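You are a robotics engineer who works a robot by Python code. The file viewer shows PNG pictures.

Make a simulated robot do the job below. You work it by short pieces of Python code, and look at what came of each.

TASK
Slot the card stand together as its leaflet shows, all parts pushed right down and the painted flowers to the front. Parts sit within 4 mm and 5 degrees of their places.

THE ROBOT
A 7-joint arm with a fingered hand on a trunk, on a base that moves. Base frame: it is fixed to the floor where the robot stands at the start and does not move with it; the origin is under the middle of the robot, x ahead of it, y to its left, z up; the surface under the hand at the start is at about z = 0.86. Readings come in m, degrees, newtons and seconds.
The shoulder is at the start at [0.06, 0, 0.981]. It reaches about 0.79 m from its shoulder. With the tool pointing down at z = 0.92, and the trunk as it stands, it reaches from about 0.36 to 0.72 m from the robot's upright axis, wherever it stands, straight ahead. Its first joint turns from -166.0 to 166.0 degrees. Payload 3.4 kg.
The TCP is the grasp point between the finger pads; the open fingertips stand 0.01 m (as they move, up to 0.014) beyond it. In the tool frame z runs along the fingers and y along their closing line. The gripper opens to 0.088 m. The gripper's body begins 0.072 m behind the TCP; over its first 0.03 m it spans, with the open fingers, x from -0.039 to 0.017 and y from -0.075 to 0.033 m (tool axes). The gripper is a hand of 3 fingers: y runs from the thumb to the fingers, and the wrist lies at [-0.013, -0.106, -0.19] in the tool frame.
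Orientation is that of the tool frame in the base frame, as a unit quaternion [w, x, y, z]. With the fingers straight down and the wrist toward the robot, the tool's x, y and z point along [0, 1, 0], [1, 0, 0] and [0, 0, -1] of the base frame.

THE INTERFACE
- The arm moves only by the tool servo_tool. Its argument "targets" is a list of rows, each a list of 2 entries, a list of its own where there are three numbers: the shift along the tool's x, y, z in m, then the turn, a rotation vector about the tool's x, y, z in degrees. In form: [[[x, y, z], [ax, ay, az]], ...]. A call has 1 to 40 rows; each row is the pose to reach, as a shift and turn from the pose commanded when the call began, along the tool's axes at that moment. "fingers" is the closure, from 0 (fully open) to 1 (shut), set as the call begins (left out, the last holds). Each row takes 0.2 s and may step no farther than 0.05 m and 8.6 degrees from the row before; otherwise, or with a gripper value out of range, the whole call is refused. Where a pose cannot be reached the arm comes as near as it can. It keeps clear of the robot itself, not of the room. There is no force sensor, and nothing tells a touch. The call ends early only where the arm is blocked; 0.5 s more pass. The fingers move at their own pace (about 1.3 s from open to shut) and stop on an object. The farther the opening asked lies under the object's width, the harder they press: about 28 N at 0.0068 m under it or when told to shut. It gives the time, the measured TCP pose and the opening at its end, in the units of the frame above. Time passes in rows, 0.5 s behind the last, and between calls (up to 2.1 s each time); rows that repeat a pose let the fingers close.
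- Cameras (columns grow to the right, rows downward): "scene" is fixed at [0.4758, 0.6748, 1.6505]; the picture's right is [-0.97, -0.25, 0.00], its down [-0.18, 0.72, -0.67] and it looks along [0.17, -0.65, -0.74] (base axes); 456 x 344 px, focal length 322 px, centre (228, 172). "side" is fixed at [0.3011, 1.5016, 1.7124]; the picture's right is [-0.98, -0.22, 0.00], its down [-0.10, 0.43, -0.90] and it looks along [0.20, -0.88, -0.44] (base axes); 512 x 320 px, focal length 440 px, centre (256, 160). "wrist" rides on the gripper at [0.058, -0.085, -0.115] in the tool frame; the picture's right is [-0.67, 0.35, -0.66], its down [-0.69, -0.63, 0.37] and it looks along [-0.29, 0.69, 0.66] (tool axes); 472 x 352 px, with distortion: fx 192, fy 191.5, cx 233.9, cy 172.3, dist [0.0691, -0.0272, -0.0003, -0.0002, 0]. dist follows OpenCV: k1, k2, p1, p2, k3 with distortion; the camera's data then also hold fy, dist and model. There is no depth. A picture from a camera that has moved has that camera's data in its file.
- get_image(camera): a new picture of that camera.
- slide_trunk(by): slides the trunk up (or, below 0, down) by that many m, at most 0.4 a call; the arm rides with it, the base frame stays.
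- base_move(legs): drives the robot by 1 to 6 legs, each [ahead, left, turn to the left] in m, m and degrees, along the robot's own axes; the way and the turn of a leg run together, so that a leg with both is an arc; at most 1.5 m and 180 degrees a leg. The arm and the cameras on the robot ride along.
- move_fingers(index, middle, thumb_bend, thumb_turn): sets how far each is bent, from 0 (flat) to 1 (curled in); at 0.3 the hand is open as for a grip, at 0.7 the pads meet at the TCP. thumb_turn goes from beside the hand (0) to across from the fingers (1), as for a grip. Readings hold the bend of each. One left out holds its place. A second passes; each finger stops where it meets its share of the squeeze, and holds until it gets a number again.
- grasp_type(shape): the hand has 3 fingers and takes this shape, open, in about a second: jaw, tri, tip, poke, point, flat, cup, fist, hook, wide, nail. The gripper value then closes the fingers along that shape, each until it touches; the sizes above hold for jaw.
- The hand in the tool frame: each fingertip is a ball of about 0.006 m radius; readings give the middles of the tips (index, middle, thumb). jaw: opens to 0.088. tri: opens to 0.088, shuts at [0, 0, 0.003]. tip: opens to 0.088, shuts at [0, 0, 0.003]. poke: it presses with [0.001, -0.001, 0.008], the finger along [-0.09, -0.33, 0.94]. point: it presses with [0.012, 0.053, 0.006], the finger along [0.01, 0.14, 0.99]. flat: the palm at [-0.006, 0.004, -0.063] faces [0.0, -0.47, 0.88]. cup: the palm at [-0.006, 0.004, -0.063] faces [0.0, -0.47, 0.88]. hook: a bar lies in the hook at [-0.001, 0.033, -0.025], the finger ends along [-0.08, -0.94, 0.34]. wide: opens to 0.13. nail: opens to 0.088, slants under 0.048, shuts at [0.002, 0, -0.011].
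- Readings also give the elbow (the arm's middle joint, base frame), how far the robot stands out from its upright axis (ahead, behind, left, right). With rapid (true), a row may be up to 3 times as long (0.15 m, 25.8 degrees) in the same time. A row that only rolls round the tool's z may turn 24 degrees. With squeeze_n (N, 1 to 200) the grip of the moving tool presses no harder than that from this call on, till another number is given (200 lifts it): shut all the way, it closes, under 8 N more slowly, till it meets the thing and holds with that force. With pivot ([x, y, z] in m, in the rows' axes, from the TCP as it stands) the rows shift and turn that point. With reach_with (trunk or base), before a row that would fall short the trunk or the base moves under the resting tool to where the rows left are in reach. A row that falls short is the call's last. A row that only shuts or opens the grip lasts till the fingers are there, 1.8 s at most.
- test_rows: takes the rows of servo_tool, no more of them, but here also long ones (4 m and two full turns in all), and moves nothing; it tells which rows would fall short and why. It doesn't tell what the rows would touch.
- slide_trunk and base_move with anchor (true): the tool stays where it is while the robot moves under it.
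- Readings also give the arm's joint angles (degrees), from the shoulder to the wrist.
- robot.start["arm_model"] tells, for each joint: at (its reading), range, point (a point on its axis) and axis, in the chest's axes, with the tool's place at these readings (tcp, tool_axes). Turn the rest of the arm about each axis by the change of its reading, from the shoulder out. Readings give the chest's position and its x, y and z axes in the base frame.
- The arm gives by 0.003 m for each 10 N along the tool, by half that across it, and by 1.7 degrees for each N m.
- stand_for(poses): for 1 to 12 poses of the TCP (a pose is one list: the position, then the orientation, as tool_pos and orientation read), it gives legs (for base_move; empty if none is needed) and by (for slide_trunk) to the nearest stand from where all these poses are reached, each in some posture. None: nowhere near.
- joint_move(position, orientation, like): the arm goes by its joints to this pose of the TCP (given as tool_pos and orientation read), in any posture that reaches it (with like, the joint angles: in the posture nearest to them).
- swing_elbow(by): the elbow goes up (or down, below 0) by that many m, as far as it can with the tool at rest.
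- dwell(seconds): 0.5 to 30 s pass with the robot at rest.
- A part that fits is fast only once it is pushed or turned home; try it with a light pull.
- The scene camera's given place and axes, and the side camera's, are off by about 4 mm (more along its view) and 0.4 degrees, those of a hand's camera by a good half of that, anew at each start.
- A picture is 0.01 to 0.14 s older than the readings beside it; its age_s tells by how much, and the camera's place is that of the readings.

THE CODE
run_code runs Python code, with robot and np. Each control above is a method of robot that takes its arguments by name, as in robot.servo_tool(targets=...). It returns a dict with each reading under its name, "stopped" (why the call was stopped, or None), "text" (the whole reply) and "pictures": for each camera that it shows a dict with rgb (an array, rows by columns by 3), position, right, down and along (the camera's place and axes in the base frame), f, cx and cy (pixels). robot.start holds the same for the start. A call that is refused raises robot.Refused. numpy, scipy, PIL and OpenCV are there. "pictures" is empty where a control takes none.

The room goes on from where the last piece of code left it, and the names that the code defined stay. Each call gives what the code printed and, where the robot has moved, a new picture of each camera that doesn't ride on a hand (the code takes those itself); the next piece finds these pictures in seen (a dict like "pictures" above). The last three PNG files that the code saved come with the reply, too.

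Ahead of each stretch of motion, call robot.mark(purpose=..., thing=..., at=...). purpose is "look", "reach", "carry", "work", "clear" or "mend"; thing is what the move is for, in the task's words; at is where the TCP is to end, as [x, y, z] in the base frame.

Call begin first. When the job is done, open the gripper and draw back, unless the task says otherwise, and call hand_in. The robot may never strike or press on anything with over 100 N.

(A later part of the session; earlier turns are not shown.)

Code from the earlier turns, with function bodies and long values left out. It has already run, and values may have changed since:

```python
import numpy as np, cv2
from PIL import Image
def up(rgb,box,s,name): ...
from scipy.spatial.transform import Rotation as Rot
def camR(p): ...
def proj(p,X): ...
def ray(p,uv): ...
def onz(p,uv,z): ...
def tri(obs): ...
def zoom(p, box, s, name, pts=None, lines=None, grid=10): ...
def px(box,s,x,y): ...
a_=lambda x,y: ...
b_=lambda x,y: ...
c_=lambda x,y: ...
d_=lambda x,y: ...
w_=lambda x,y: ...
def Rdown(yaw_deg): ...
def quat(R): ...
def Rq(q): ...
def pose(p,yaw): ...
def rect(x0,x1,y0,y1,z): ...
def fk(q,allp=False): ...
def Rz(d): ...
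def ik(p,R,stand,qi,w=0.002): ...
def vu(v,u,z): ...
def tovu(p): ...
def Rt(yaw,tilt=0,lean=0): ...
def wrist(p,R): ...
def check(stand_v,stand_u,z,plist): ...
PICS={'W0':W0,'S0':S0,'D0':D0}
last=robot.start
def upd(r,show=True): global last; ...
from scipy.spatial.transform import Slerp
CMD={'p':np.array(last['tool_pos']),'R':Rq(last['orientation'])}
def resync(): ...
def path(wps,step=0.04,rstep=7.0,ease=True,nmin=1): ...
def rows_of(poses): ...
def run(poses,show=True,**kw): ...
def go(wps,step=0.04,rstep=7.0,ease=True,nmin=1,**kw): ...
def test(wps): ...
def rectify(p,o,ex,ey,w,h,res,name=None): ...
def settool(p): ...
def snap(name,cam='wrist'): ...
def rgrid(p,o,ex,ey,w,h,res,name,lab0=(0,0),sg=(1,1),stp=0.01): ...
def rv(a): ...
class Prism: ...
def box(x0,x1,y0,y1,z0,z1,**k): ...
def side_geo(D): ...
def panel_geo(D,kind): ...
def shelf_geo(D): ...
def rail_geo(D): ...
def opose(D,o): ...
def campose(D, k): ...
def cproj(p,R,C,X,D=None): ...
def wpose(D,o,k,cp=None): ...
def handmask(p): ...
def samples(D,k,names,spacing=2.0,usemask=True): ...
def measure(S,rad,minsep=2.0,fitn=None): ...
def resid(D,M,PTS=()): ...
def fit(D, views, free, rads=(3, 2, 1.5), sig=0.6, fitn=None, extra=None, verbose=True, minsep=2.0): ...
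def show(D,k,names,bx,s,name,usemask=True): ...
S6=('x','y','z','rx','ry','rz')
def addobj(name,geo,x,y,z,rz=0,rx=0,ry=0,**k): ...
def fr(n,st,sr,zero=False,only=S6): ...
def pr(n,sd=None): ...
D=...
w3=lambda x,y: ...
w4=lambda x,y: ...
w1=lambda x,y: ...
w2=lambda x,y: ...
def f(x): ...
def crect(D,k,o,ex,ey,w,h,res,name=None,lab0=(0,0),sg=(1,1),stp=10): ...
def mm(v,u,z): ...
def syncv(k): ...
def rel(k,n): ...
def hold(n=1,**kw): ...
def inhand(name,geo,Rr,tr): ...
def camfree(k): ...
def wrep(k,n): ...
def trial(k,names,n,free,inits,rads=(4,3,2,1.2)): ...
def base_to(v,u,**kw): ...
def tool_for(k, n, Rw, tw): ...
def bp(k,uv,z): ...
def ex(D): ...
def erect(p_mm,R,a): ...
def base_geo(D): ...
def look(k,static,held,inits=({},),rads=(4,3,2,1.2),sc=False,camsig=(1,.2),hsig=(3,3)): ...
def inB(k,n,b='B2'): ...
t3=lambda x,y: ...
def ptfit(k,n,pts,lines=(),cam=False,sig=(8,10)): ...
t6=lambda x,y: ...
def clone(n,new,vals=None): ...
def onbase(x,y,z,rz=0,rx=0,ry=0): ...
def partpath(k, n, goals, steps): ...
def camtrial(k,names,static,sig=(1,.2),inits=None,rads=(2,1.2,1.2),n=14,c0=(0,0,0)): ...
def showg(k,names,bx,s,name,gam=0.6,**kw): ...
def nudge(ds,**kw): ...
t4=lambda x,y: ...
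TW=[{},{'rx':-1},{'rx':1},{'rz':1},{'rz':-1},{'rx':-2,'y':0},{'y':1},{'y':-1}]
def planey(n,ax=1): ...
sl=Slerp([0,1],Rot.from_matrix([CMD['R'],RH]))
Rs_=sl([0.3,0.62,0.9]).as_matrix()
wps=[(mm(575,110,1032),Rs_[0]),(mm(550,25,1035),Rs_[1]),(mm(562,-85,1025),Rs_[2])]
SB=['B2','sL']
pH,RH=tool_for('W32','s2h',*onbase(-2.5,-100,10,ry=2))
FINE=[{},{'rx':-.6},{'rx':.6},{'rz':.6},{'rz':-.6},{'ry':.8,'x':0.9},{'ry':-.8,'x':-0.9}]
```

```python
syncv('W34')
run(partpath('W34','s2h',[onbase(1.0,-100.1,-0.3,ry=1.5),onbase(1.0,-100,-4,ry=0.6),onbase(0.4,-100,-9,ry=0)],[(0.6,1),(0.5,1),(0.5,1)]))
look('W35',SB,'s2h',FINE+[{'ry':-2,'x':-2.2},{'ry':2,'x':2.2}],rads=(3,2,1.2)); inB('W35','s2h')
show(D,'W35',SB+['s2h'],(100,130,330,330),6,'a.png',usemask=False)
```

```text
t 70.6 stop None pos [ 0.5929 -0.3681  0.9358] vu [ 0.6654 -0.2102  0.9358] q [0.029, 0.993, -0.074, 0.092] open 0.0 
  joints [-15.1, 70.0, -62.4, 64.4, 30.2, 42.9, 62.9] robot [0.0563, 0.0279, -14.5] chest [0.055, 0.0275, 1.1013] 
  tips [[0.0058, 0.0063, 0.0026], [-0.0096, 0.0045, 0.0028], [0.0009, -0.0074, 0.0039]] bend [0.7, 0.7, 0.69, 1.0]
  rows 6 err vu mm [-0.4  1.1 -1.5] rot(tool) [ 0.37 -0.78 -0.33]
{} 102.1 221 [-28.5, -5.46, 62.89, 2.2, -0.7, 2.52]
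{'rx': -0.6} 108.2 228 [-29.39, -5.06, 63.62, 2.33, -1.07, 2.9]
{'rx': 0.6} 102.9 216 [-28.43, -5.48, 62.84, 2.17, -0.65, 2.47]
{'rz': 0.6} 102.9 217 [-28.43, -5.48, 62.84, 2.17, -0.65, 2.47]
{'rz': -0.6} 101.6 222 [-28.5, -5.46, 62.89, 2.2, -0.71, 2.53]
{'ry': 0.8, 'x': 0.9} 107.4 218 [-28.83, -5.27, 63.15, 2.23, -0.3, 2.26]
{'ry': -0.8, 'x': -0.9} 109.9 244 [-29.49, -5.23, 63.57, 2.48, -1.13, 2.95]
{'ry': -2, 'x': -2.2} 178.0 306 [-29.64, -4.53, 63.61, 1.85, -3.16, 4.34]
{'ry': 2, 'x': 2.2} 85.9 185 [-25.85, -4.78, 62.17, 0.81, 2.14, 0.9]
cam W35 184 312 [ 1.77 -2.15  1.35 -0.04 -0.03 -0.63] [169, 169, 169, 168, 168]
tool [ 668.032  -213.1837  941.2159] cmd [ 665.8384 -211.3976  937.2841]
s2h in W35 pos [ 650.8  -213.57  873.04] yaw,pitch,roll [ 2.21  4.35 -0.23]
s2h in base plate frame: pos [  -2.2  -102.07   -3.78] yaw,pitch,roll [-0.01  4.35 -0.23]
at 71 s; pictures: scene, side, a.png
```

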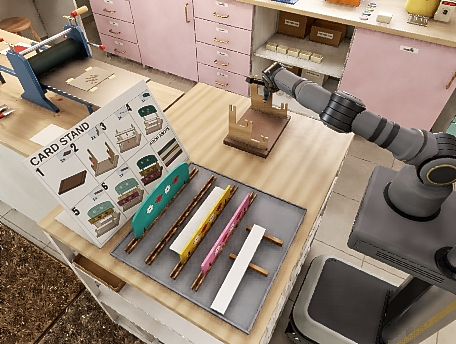

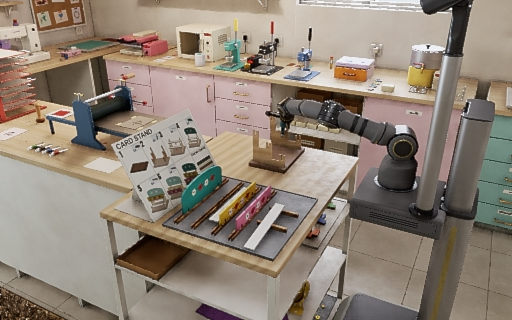

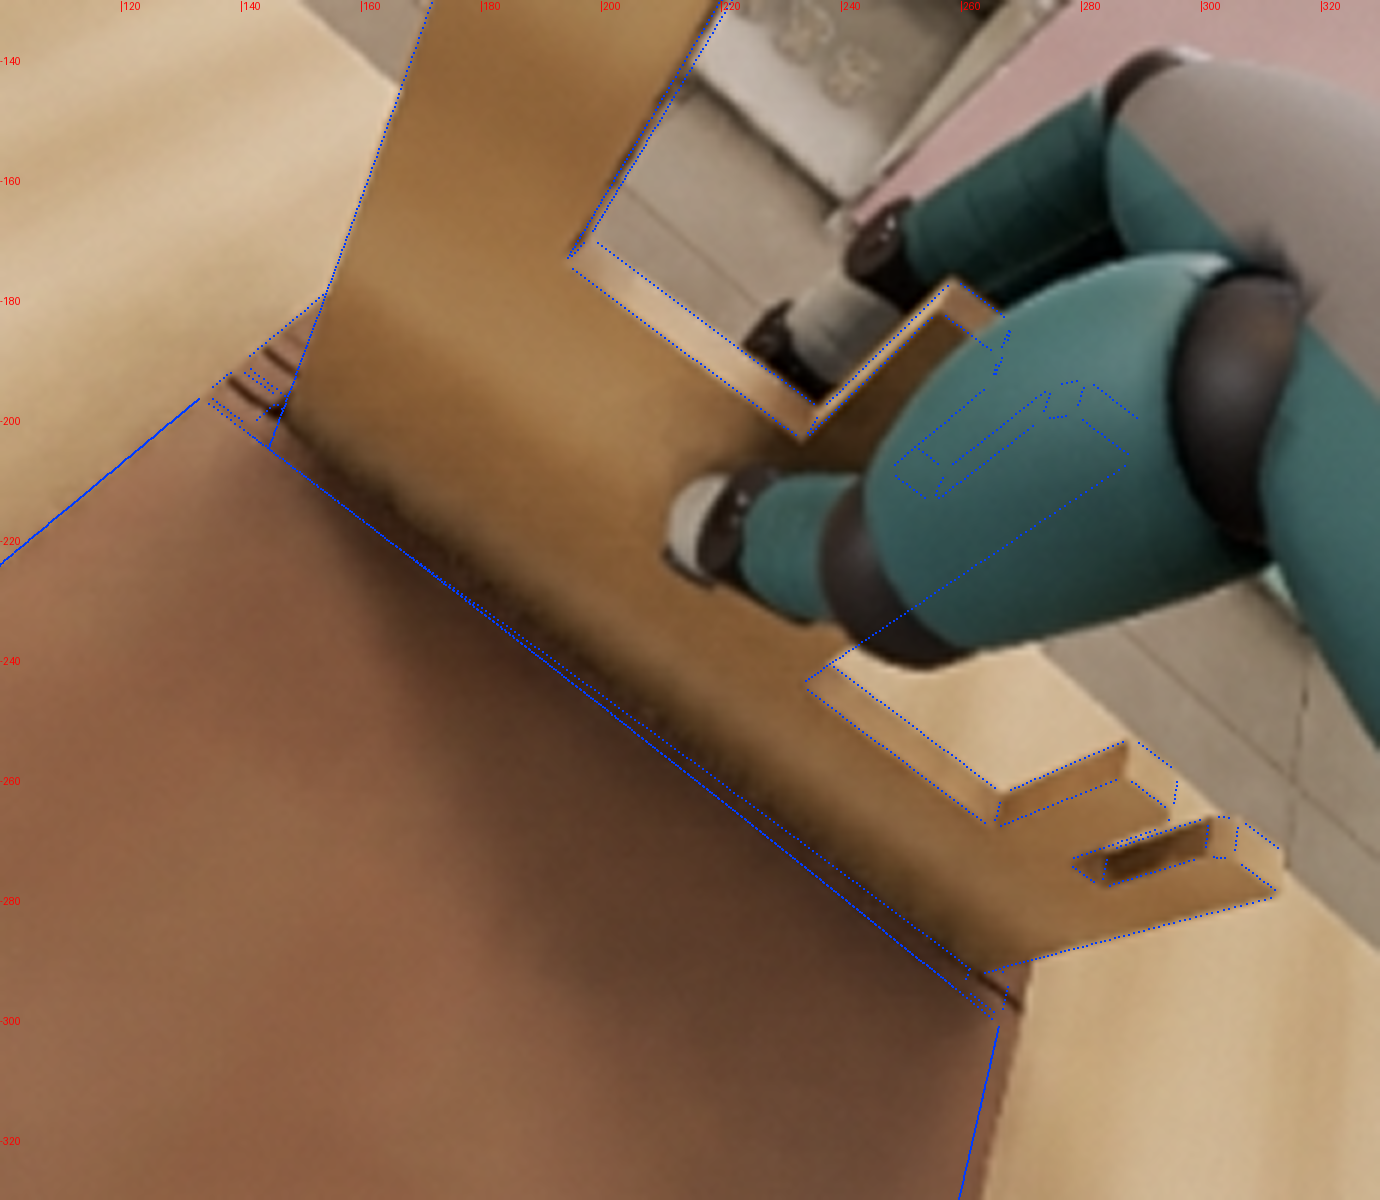

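```python
zoom(PICS['W35'],(125,170,175,220),20,'b.png',grid=5); zoom((255*(PICS['W35']['rgb']/255.)**0.6).astype(np.uint8),(235,270,285,320),20,'c.png',grid=5)
t6b=lambda x,y:(100+x/6,130+y/6)
ptfit('W35','B2',[((85,-96.3,0),t6b(227,378)),((85,-103.7,0),t6b(262,347)),((-85,-96.3,0),t6b(1024,1012))],lines=[((85,-100,0),(85,50,0),t6b(0,563)),((-85,-100,0),(-85,0,0),t6b(980,1200))],cam=True,sig=(1.2,.15))
fit(D,{'W35':SB+['s2h']},fr('W35',1,.15,True),rads=(1.2,1.2),fitn=SB); pr('W35'); inB('W35','s2h'); print(campose(D,'W35')[3])
show(D,'W35',SB+['s2h'],(60,20,360,352),4,'a.png',usemask=False)
```

```text
ptfit [ 2.74  0.27 -2.24  0.08 -0.05 -0.36] [-0.6  0.1 -0.6  0.4 -0.  -1.2  0.5  0.2]
n 346 med|r| 0.113
W35 x=2.25 y=0.30 z=-2.74 rx=0.00 ry=0.13 rz=-0.55
s2h in base plate frame: pos [ -1.43 -99.55  -7.91] yaw,pitch,roll [-0.07  4.19 -0.17]
[ 668.5101 -210.7329  937.1272]
at 71 s; pictures: b.png, c.png, a.png
```

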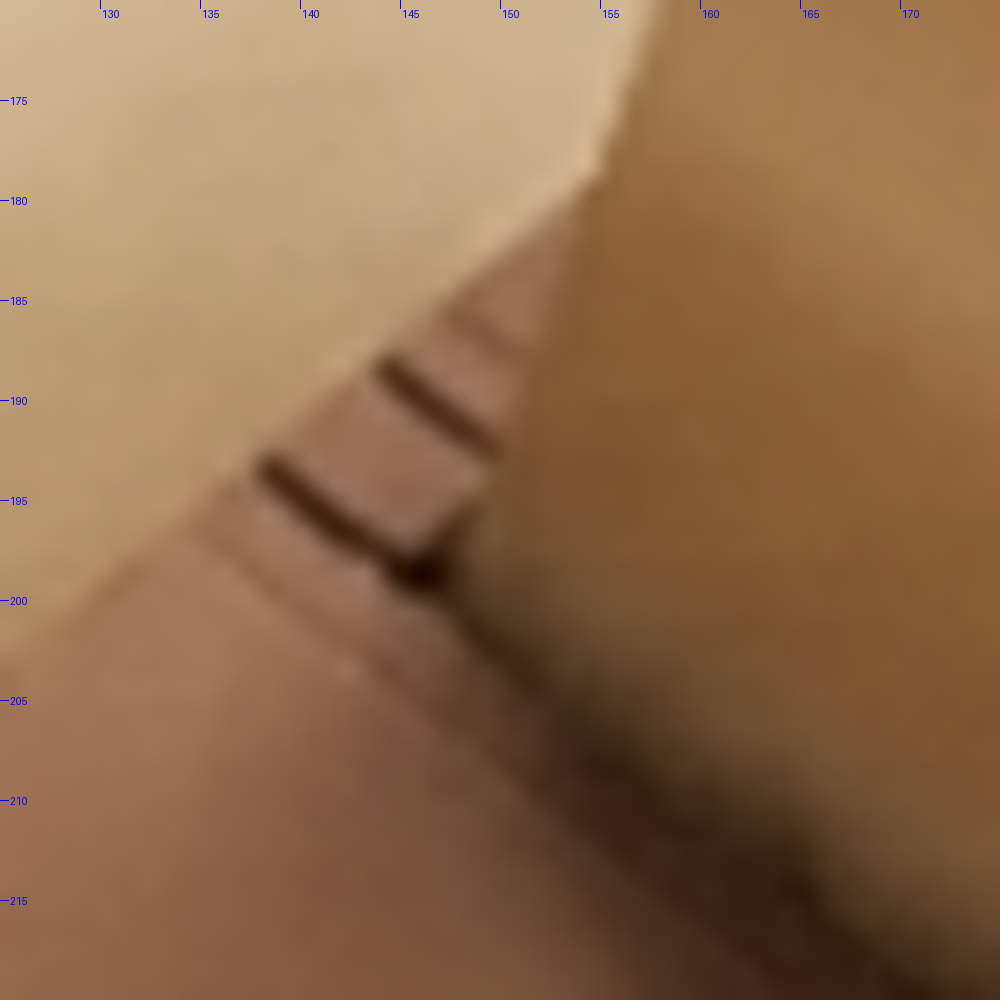

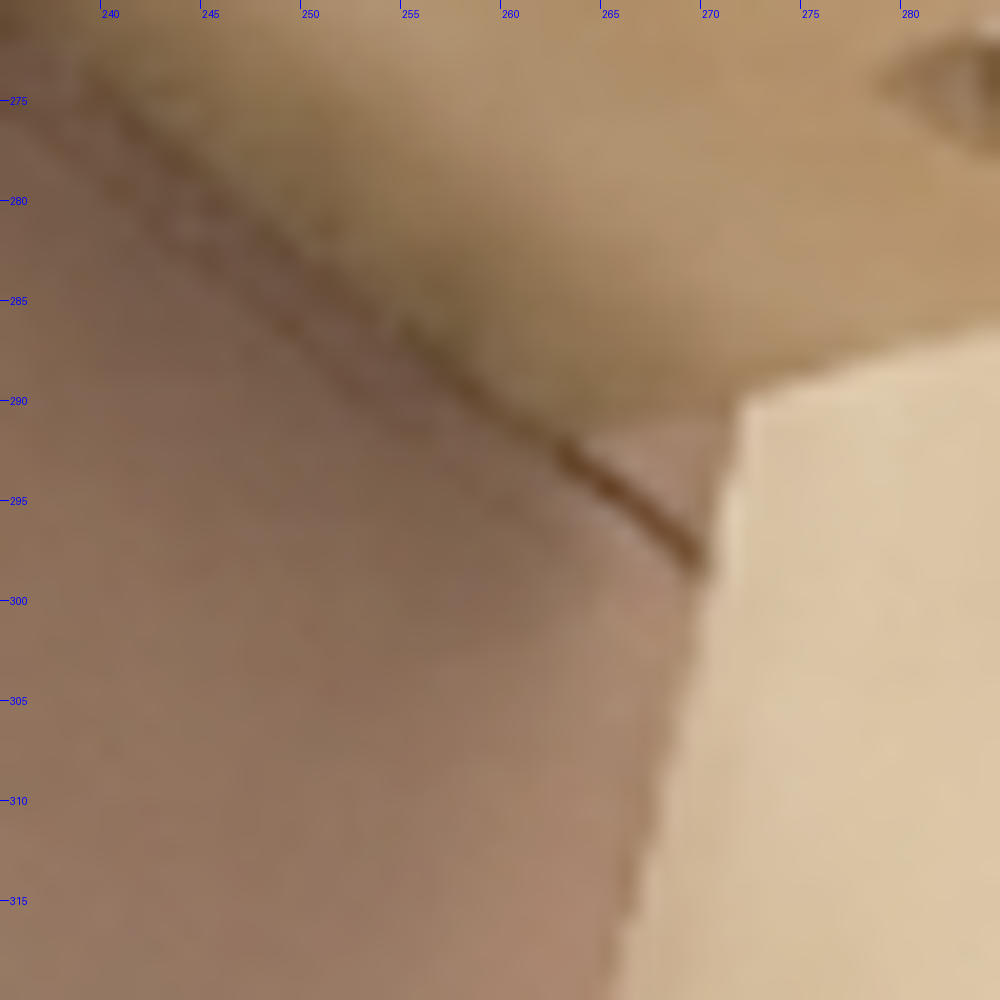

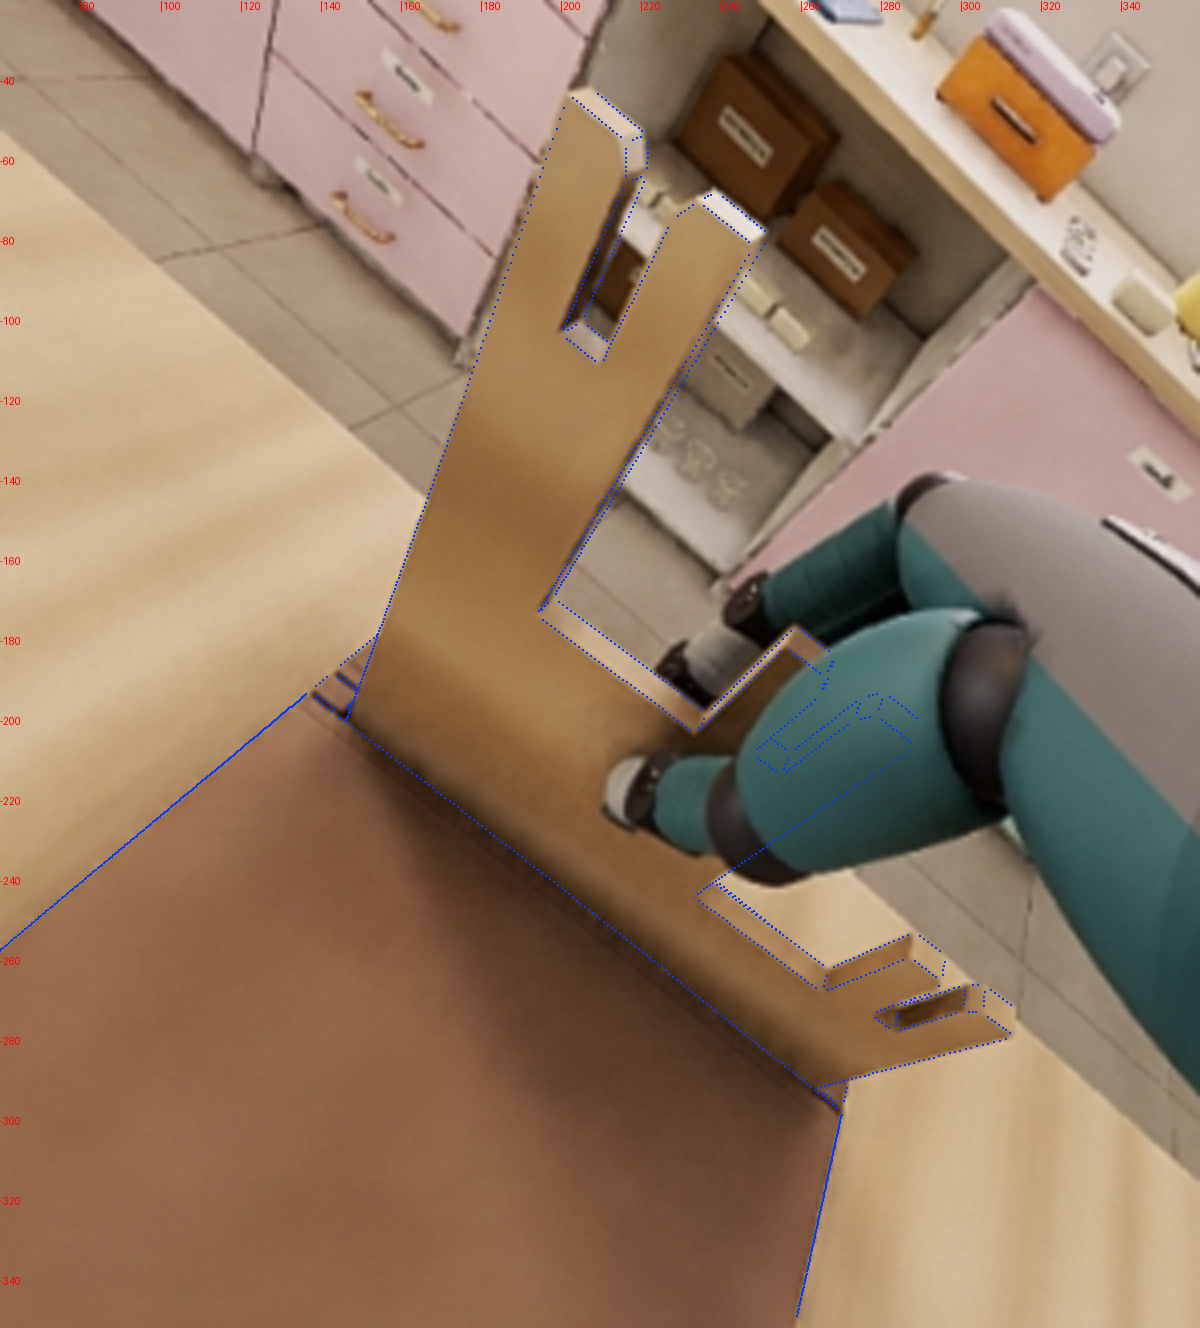

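```python
nudge([(1.0,0,1.5),(2.5,0,2.0)])
def look2(k,static,held,inits,prev,**kw):
    snap(k); names=static+[held]
    for a in S6: D[k+'.'+a]=D[prev+'.'+a]
    trial(k,names,held,fr(held,3,3),inits,(3,2,1.2))
    camtrial(k,names,static,(2,.4),c0=[D[prev+'.'+a] for a in 'xyz'],n=20); print('tool',campose(D,k)[3]); inB(k,held)
look2('W36',SB,'s2h',[{}]+[{'ry':a,'x':1.1*a} for a in (0.7,1.4,2.1,2.8,3.5)],'W35')
show(D,'W36',SB+['s2h'],(100,130,330,330),6,'a.png',usemask=False)
```

```text
t 71.4 stop None pos [ 0.5951 -0.368   0.9378] vu [ 0.6676 -0.2096  0.9378] q [0.032, 0.992, -0.074, 0.096] open 0.0002 
  joints [-15.4, 70.2, -62.6, 64.5, 30.1, 42.7, 63.4] robot [0.0562, 0.0279, -14.5] chest [0.0546, 0.0275, 1.1013] 
  tips [[0.0058, 0.0063, 0.0026], [-0.0096, 0.0045, 0.0028], [0.0001, -0.0076, 0.0035]] bend [0.7, 0.7, 0.69, 1.0]
  rows 2 err vu mm [-0.8  1.7 -1.5] rot(tool) [ 0.06 -0.29 -0.34]
{} 208.3 350 [-30.52, -3.2, 63.37, 0.68, -3.85, 4.42]
{'ry': 0.7, 'x': 0.77} 108.4 272 [-29.23, -4.83, 62.41, 1.46, -2.55, 3.43]
{'ry': 1.4, 'x': 1.54} 101.2 235 [-29.49, -4.73, 62.7, 1.47, -2.13, 3.08]
{'ry': 2.1, 'x': 2.3100000000000005} 92.8 229 [-29.61, -4.69, 62.83, 1.51, -1.92, 2.93]
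{'ry': 2.8, 'x': 3.08} 98.5 214 [-28.6, -4.85, 62.16, 1.21, -0.84, 2.05]
{'ry': 3.5, 'x': 3.8500000000000005} 79.5 189 [-28.15, -5.5, 62.21, 2.87, -0.63, 3.81]
cam W36 248 365 [ 2.35 -0.12 -1.05 -0.02  0.15 -0.63] [248, 248, 248, 248, 248]
tool [ 669.9758 -209.0388  938.0151]
s2h in base plate frame: pos [ -0.34 -99.69  -6.99] yaw,pitch,roll [-0.44  4.46 -1.69]
at 71 s; pictures: scene, side, a.png
```

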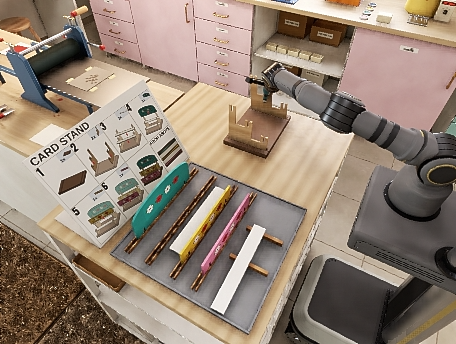

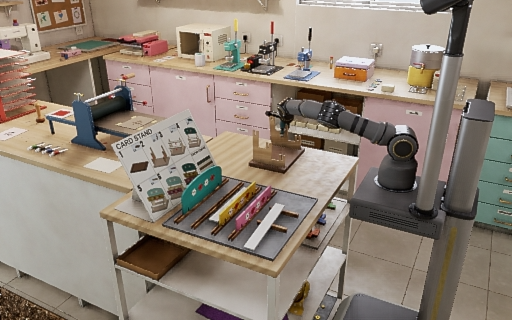

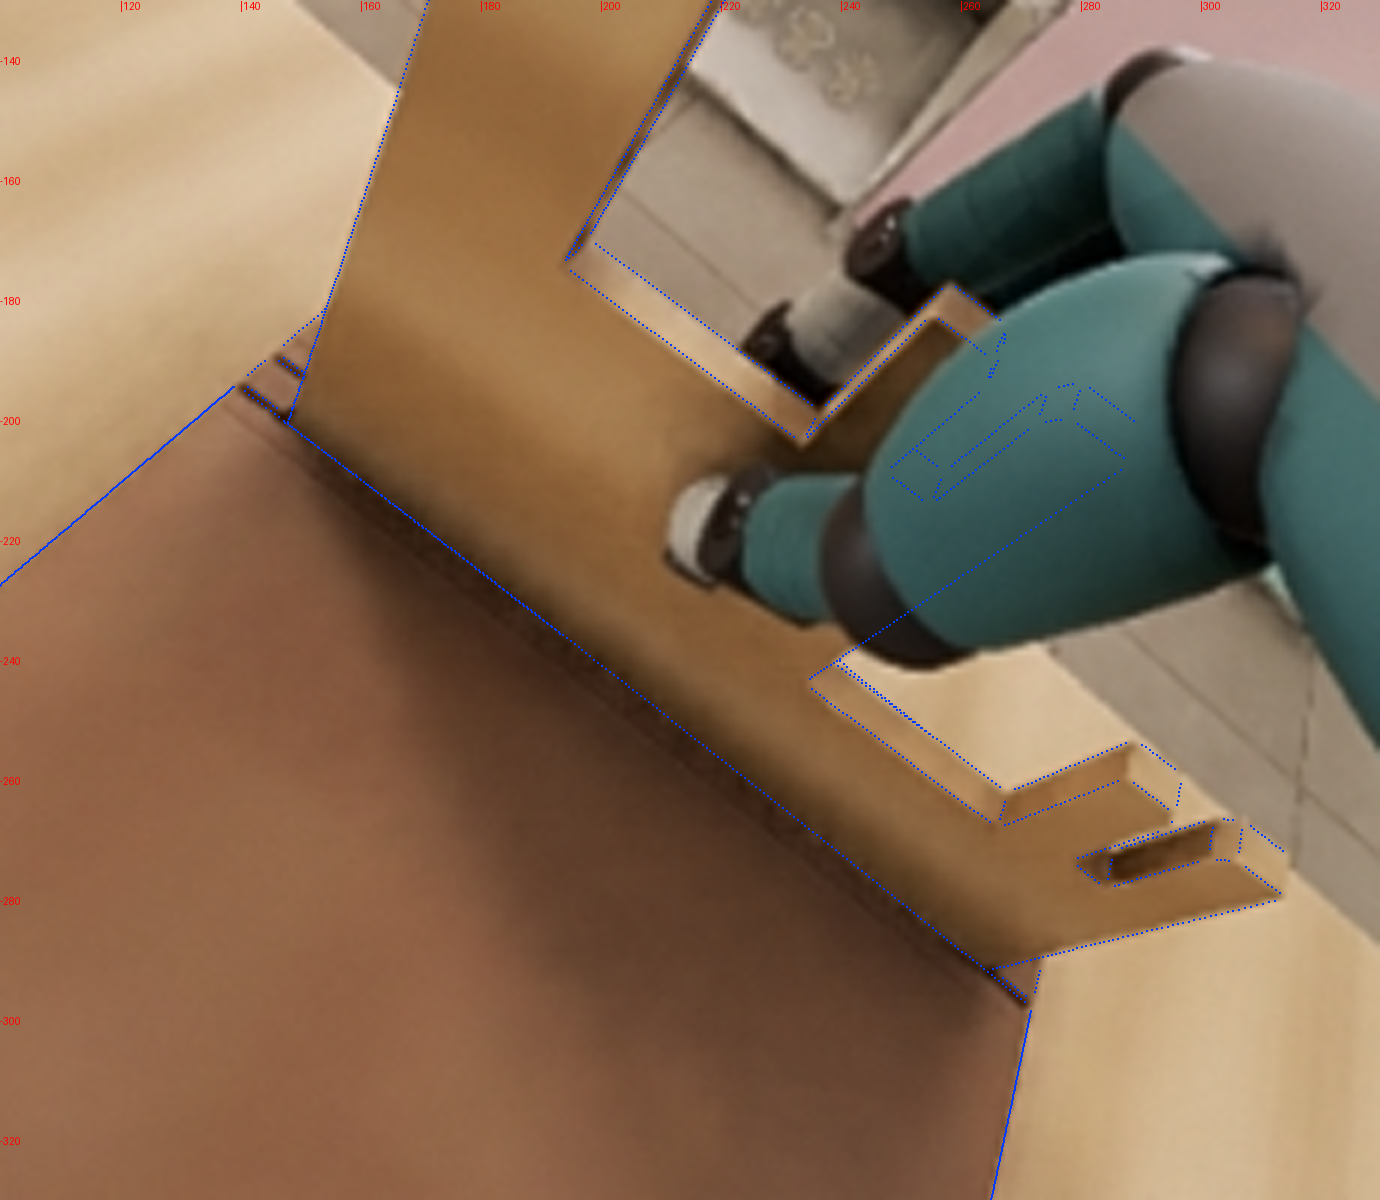

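```python
syncv('W36')
run(partpath('W36','s2h',[onbase(0.3,-99.9,-9.5,ry=1.8,rx=-0.8),onbase(0.3,-100,-13,ry=0,rx=-0.3)],[(0.3,0.65,1),(0.5,1)]))
look2('W37',SB,'s2h',[{}]+[{'ry':a,'x':1.1*a} for a in (-3,-2,-1,1)]+[{'rx':1,'y':-1.1}],'W36')
show(D,'W37',SB+['s2h'],(100,130,330,330),6,'a.png',usemask=False)
```

```text
t 72.8 stop None pos [ 0.5889 -0.3688  0.9343] vu [ 0.6617 -0.2119  0.9343] q [0.024, 0.988, -0.075, 0.135] open 0.0002 
  joints [-16.6, 67.0, -60.4, 71.7, 32.6, 35.5, 61.4] robot [0.0563, 0.0279, -14.5] chest [0.0547, 0.0275, 1.1013] 
  tips [[0.0058, 0.0063, 0.0026], [-0.0096, 0.0045, 0.0028], [0.0001, -0.0076, 0.0035]] bend [0.7, 0.7, 0.69, 1.0]
  rows 5 err vu mm [-3.6 -0.8  1.1] rot(tool) [-0.01 -0.19  0.97]
{} 200.4 323 [-29.4, -3.5, 63.97, 0.92, -2.78, 4.5]
{'ry': -3, 'x': -3.3000000000000003} 74.4 190 [-31.64, -2.55, 64.66, 0.5, -6.62, 7.11]
{'ry': -2, 'x': -2.2} 86.8 203 [-31.05, -2.77, 64.52, 0.59, -5.55, 6.37]
{'ry': -1, 'x': -1.1} 96.7 256 [-30.48, -2.61, 64.71, 0.22, -3.78, 4.57]
{'ry': 1, 'x': 1.1} 200.4 323 [-29.4, -3.5, 63.97, 0.91, -2.78, 4.5]
{'rx': 1, 'y': -1.1} 200.4 323 [-29.41, -3.52, 63.97, 0.94, -2.79, 4.5]
cam W37 257 358 [ 2.59  0.17  0.44 -0.   -0.06 -0.55] [257, 257, 257, 257, 257]
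tool [ 664.5299 -211.2121  933.086 ]
s2h in base plate frame: pos [  0.34 -99.32 -13.3 ] yaw,pitch,roll [-0.34 -0.73  0.3 ]
at 73 s; pictures: scene, side, a.png
```

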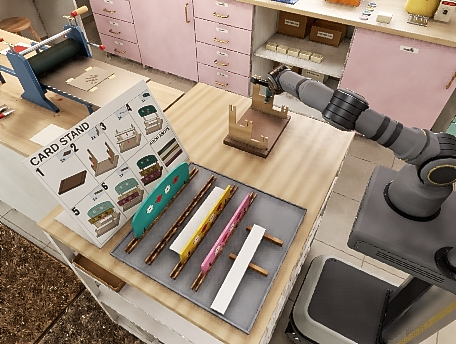

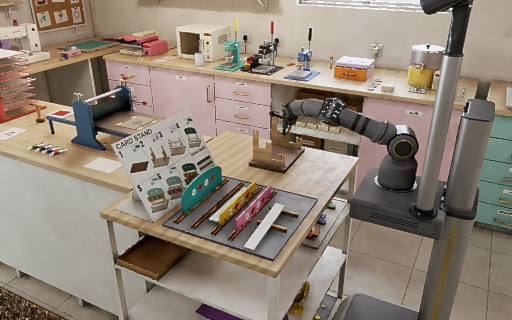

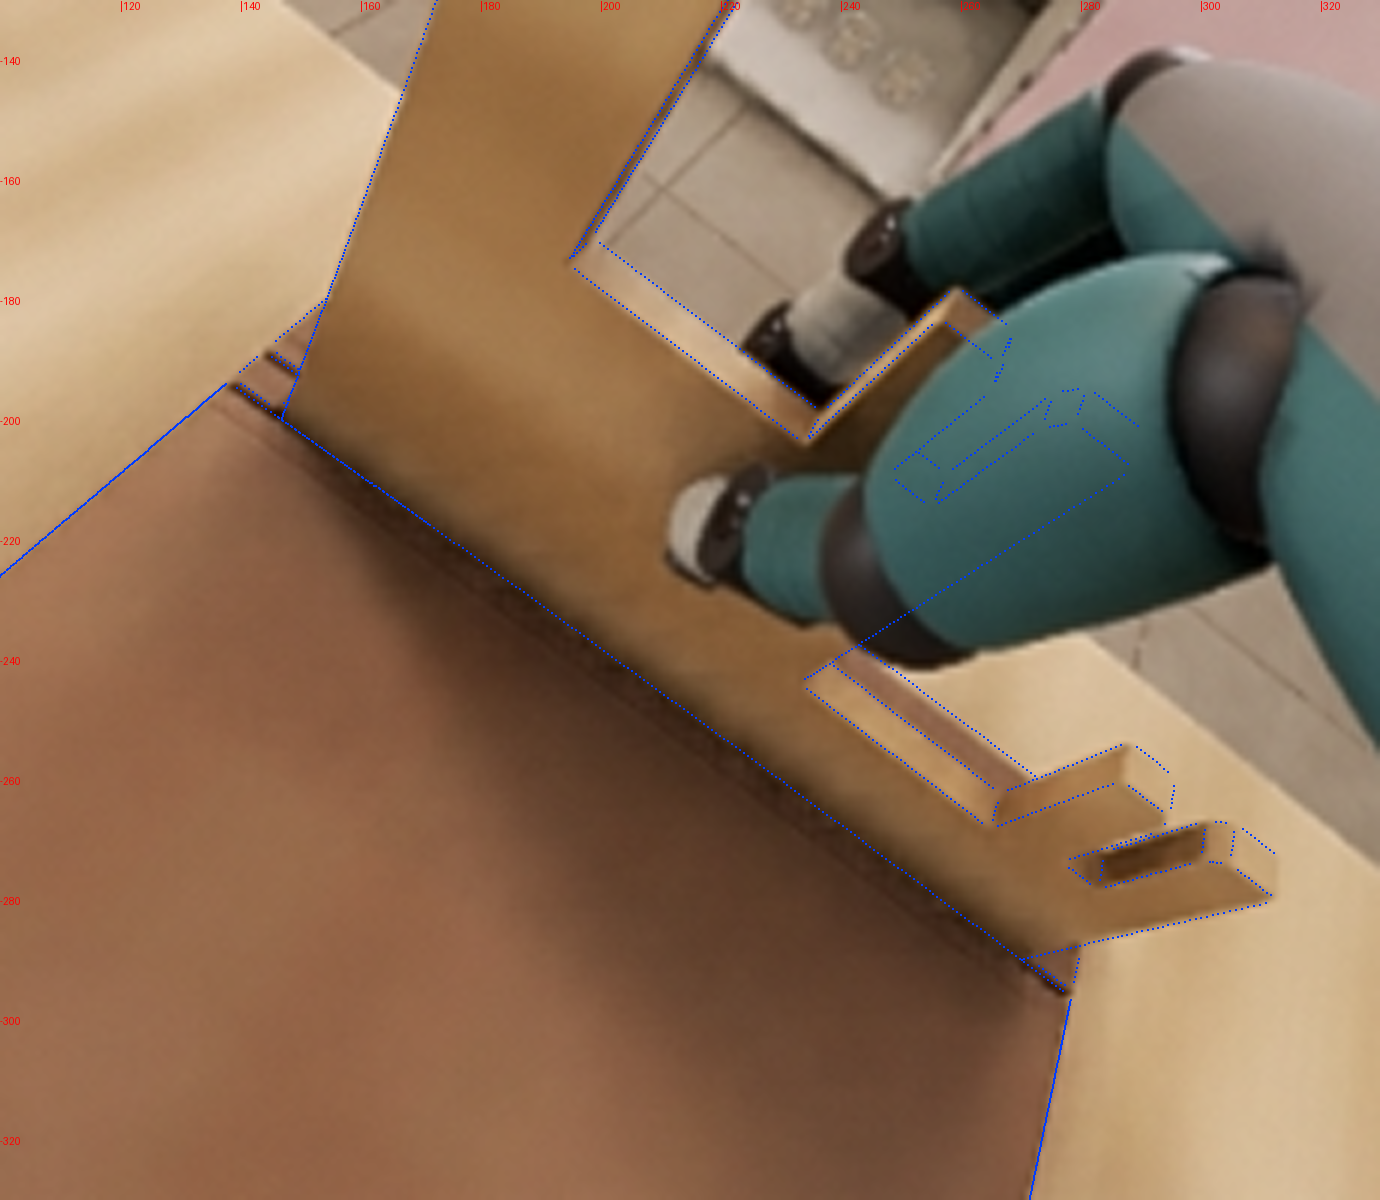

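```python
robot.mark(purpose='work',thing='second side piece, pushed down in its groove',at=[float(x) for x in CMD['p']-[0,0,0.002]])
nudge([(0.3,0,-2.5),(0.6,0,-5),(0.6,0,-7),(0.6,0,-7)])
look2('W38',SB,'s2h',[{}]+[{'z':-a,'x':0.28*a} for a in (1,2,3,4,5)]+[{'ry':-0.7,'x':-0.8,'z':-2}],'W37')
show(D,'W38',SB+['s2h'],(100,130,330,330),6,'a.png',usemask=False)
```

```text
t 73.7 stop None pos [ 0.5907 -0.3693  0.9308] vu [ 0.6636 -0.212   0.9308] q [0.024, 0.988, -0.075, 0.136] open 0.0005 
  joints [-16.1, 67.7, -60.2, 70.7, 32.7, 35.5, 61.8] robot [0.0563, 0.0279, -14.5] chest [0.0536, 0.0286, 1.102] 
  tips [[0.0054, 0.0066, 0.0025], [-0.0096, 0.0045, 0.0028], [0.0001, -0.0076, 0.0035]] bend [0.7, 0.7, 0.69, 1.0]
  rows 4 err vu mm [-2.3 -0.9  4.6] rot(tool) [-0.   -0.07  0.97]
{} 226.3 359 [-30.49, -4.21, 62.39, 1.43, -3.79, 4.59]
{'z': -1, 'x': 0.28} 226.3 359 [-30.49, -4.21, 62.39, 1.43, -3.79, 4.59]
{'z': -2, 'x': 0.56} 226.3 359 [-30.49, -4.21, 62.39, 1.43, -3.79, 4.59]
{'z': -3, 'x': 0.8400000000000001} 166.1 324 [-29.12, -3.21, 61.19, 0.62, -3.48, 5.32]
{'z': -4, 'x': 1.12} 175.1 325 [-29.12, -3.16, 61.16, 0.58, -3.48, 5.32]
{'z': -5, 'x': 1.4000000000000001} 166.9 314 [-28.41, -2.37, 60.36, -0.07, -3.29, 5.59]
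{'ry': -0.7, 'x': -0.8, 'z': -2} 226.3 359 [-30.49, -4.22, 62.39, 1.43, -3.79, 4.59]
cam W38 270 384 [ 2.34 -0.07 -0.99  0.03  0.06 -0.65] [270, 270, 269, 269, 269]
tool [ 665.8179 -211.8615  930.6762]
s2h in base plate frame: pos [  0.36 -99.47 -14.56] yaw,pitch,roll [-0.36  0.08  0.66]
at 74 s; pictures: scene, side, a.png
```

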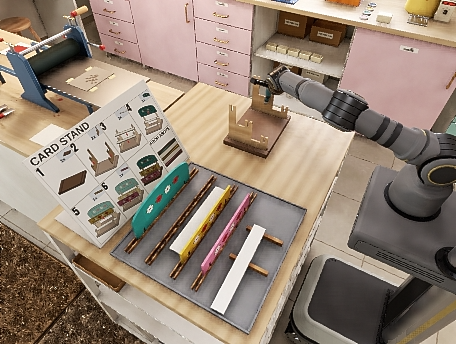

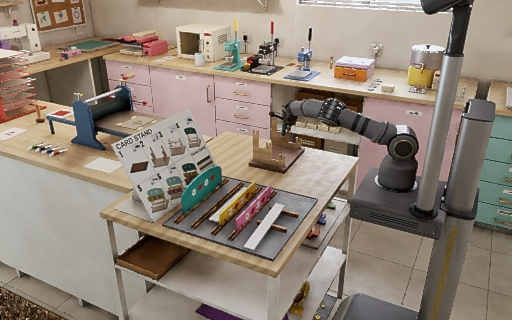

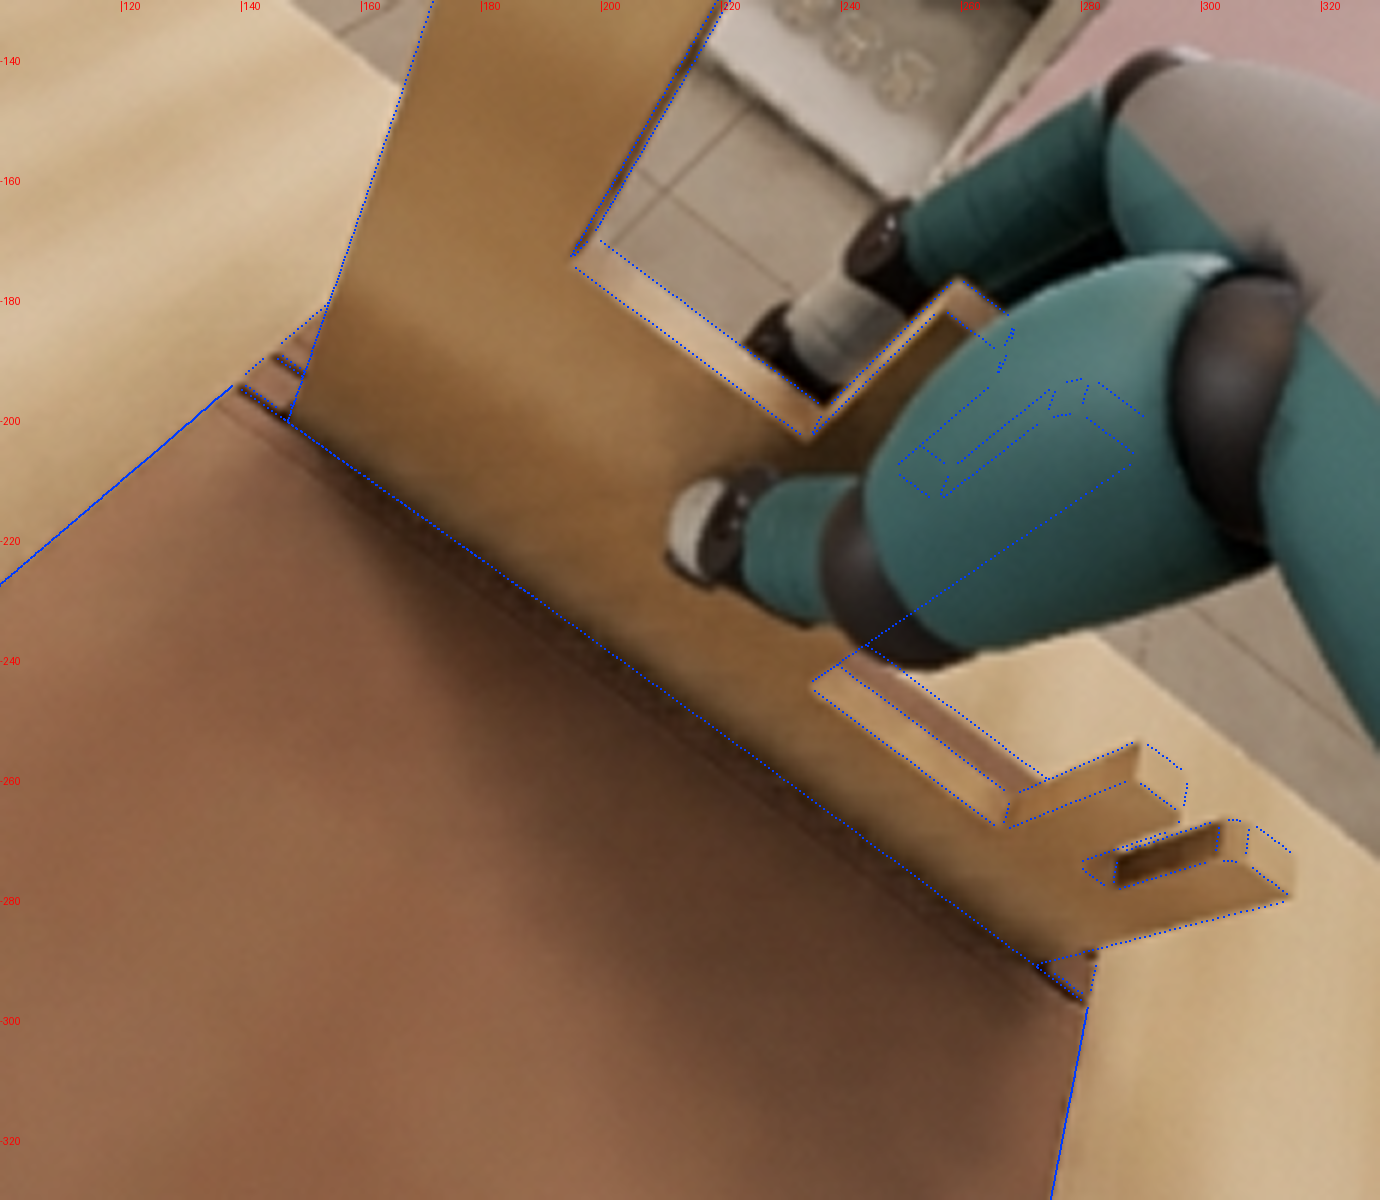

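```python
nudge([(0,0,4.5),(0,0,8.5)])
look2('W39',SB,'s2h',[{}]+[{'z':a,'x':-0.28*a} for a in (1,2,3)],'W38')
```

```text
t 74.6 stop None pos [ 0.5912 -0.3698  0.935 ] vu [ 0.6642 -0.2123  0.935 ] q [0.023, 0.988, -0.075, 0.134] open 0.0005 
  joints [-16.1, 67.1, -60.4, 70.6, 32.4, 36.2, 61.6] robot [0.0563, 0.0279, -14.5] chest [0.0535, 0.0273, 1.1022] 
  tips [[0.0054, 0.0066, 0.0025], [-0.0096, 0.0045, 0.0028], [0.0001, -0.0076, 0.0035]] bend [0.7, 0.7, 0.69, 1.0]
  rows 2 err vu mm [-1.7 -1.3  0.3] rot(tool) [ 0.09 -0.31  0.98]
{} 227.4 374 [-31.1, -3.75, 62.88, 1.13, -4.39, 4.37]
{'z': 1, 'x': -0.28} 227.4 374 [-31.1, -3.75, 62.89, 1.13, -4.39, 4.37]
{'z': 2, 'x': -0.56} 227.5 374 [-31.1, -3.76, 62.89, 1.13, -4.39, 4.37]
{'z': 3, 'x': -0.8400000000000001} 227.8 374 [-31.1, -3.75, 62.89, 1.13, -4.39, 4.37]
cam W39 269 396 [ 1.71  0.74 -1.59  0.1  -0.21 -0.59] [267, 265, 262, 262, 262]
tool [ 666.4925 -211.5344  935.0154]
s2h in base plate frame: pos [  0.3  -99.54 -10.78] yaw,pitch,roll [-0.3   0.93  0.37]
at 75 s; pictures: scene, side
```

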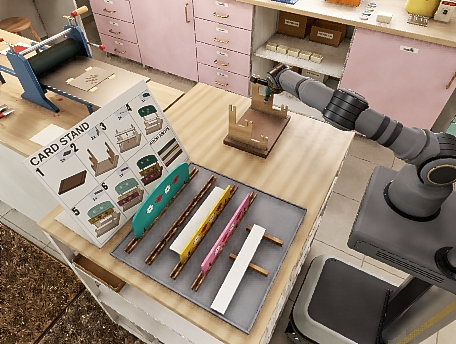

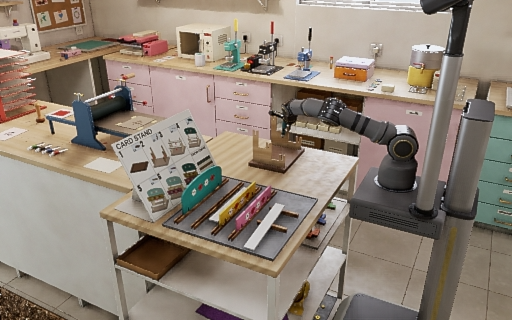

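```python
nudge([(0,0,-3.5),(0,0,-7)])
robot.mark(purpose='clear',thing='second side piece',at=[float(x) for x in mm(635,-200,1050)])
nudge([(0,0,2.5),(0,0,2.5)],fingers=0.6)
nudge([(-1,0,6),(-5,0,24),(-12,0,52),(-20,4,82),(-28,12,104),(-32,20,114)])
addobj('sR','side',0,-100,-14.3,parent='B2')
SB=['B2','sL','sR']
snap('W40'); snap('S40','scene'); snap('D40','side')
zoom(PICS['W31'],(195,15,320,140),9,'a.png')
a=[cv2.resize((255*(PICS[k]['rgb'][y0:y0+70,x0:x0+70]/255.)**0.7).astype(np.uint8),None,fx=9,fy=9,interpolation=cv2.INTER_CUBIC) for k,x0,y0 in (('W6',80,200),('W11',210,65),('W5',60,210),('W11',200,0))]
Image.fromarray(np.vstack([np.hstack(a[:2]),np.hstack(a[2:])])).save('b.png')
show(D,'W40',SB,(0,0,472,352),3,'c.png')
```

```text
t 75.3 stop None pos [ 0.5896 -0.3712  0.9312] vu [ 0.663  -0.2141  0.9312] q [0.024, 0.987, -0.075, 0.136] open 0.0005 
  joints [-15.8, 67.7, -60.0, 70.5, 32.6, 35.5, 61.7] robot [0.0563, 0.0279, -14.5] chest [0.053, 0.0273, 1.103] 
  tips [[0.0054, 0.0066, 0.0025], [-0.0096, 0.0045, 0.0028], [0.0002, -0.008, 0.0025]] bend [0.7, 0.7, 0.69, 1.0]
  rows 2 err vu mm [-2.9 -3.   3.5] rot(tool) [-0.01 -0.06  0.98]
t 76.2 stop None pos [ 0.5906 -0.3696  0.9298] vu [ 0.6636 -0.2123  0.9298] q [0.022, 0.988, -0.074, 0.135] open 0.0099 
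  joints [-15.9, 67.8, -60.1, 70.4, 32.5, 35.7, 61.9] robot [0.0563, 0.0279, -14.5] chest [0.0539, 0.0274, 1.1022] 
  tips [[0.0045, 0.011, 0.0037], [-0.0099, 0.0108, 0.0043], [0.0003, -0.0125, 0.0034]] bend [0.65, 0.65, 0.65, 1.0]
  rows 2 err vu mm [-2.3 -1.2 -0.4] rot(tool) [ 0.23 -0.2   0.89]
t 78.3 stop None pos [ 0.5631 -0.3442  1.0436] vu [ 0.6307 -0.1945  1.0436] q [0.024, 0.988, -0.076, 0.136] open 0.0338 
  joints [-26.1, 53.3, -69.8, 79.6, 28.8, 43.4, 56.7] robot [0.0563, 0.0279, -14.5] chest [0.0539, 0.0274, 1.1026] 
  tips [[0.0051, 0.0243, 0.0047], [-0.0099, 0.0227, 0.0039], [0.0005, -0.0255, 0.0034]] bend [0.54, 0.54, 0.55, 1.0]
  rows 6 err vu mm [-2.5 -2.1 -0.6] rot(tool) [-0.02 -0.07  1.09]
at 78 s; pictures: scene, side, a.png, b.png, c.png
```

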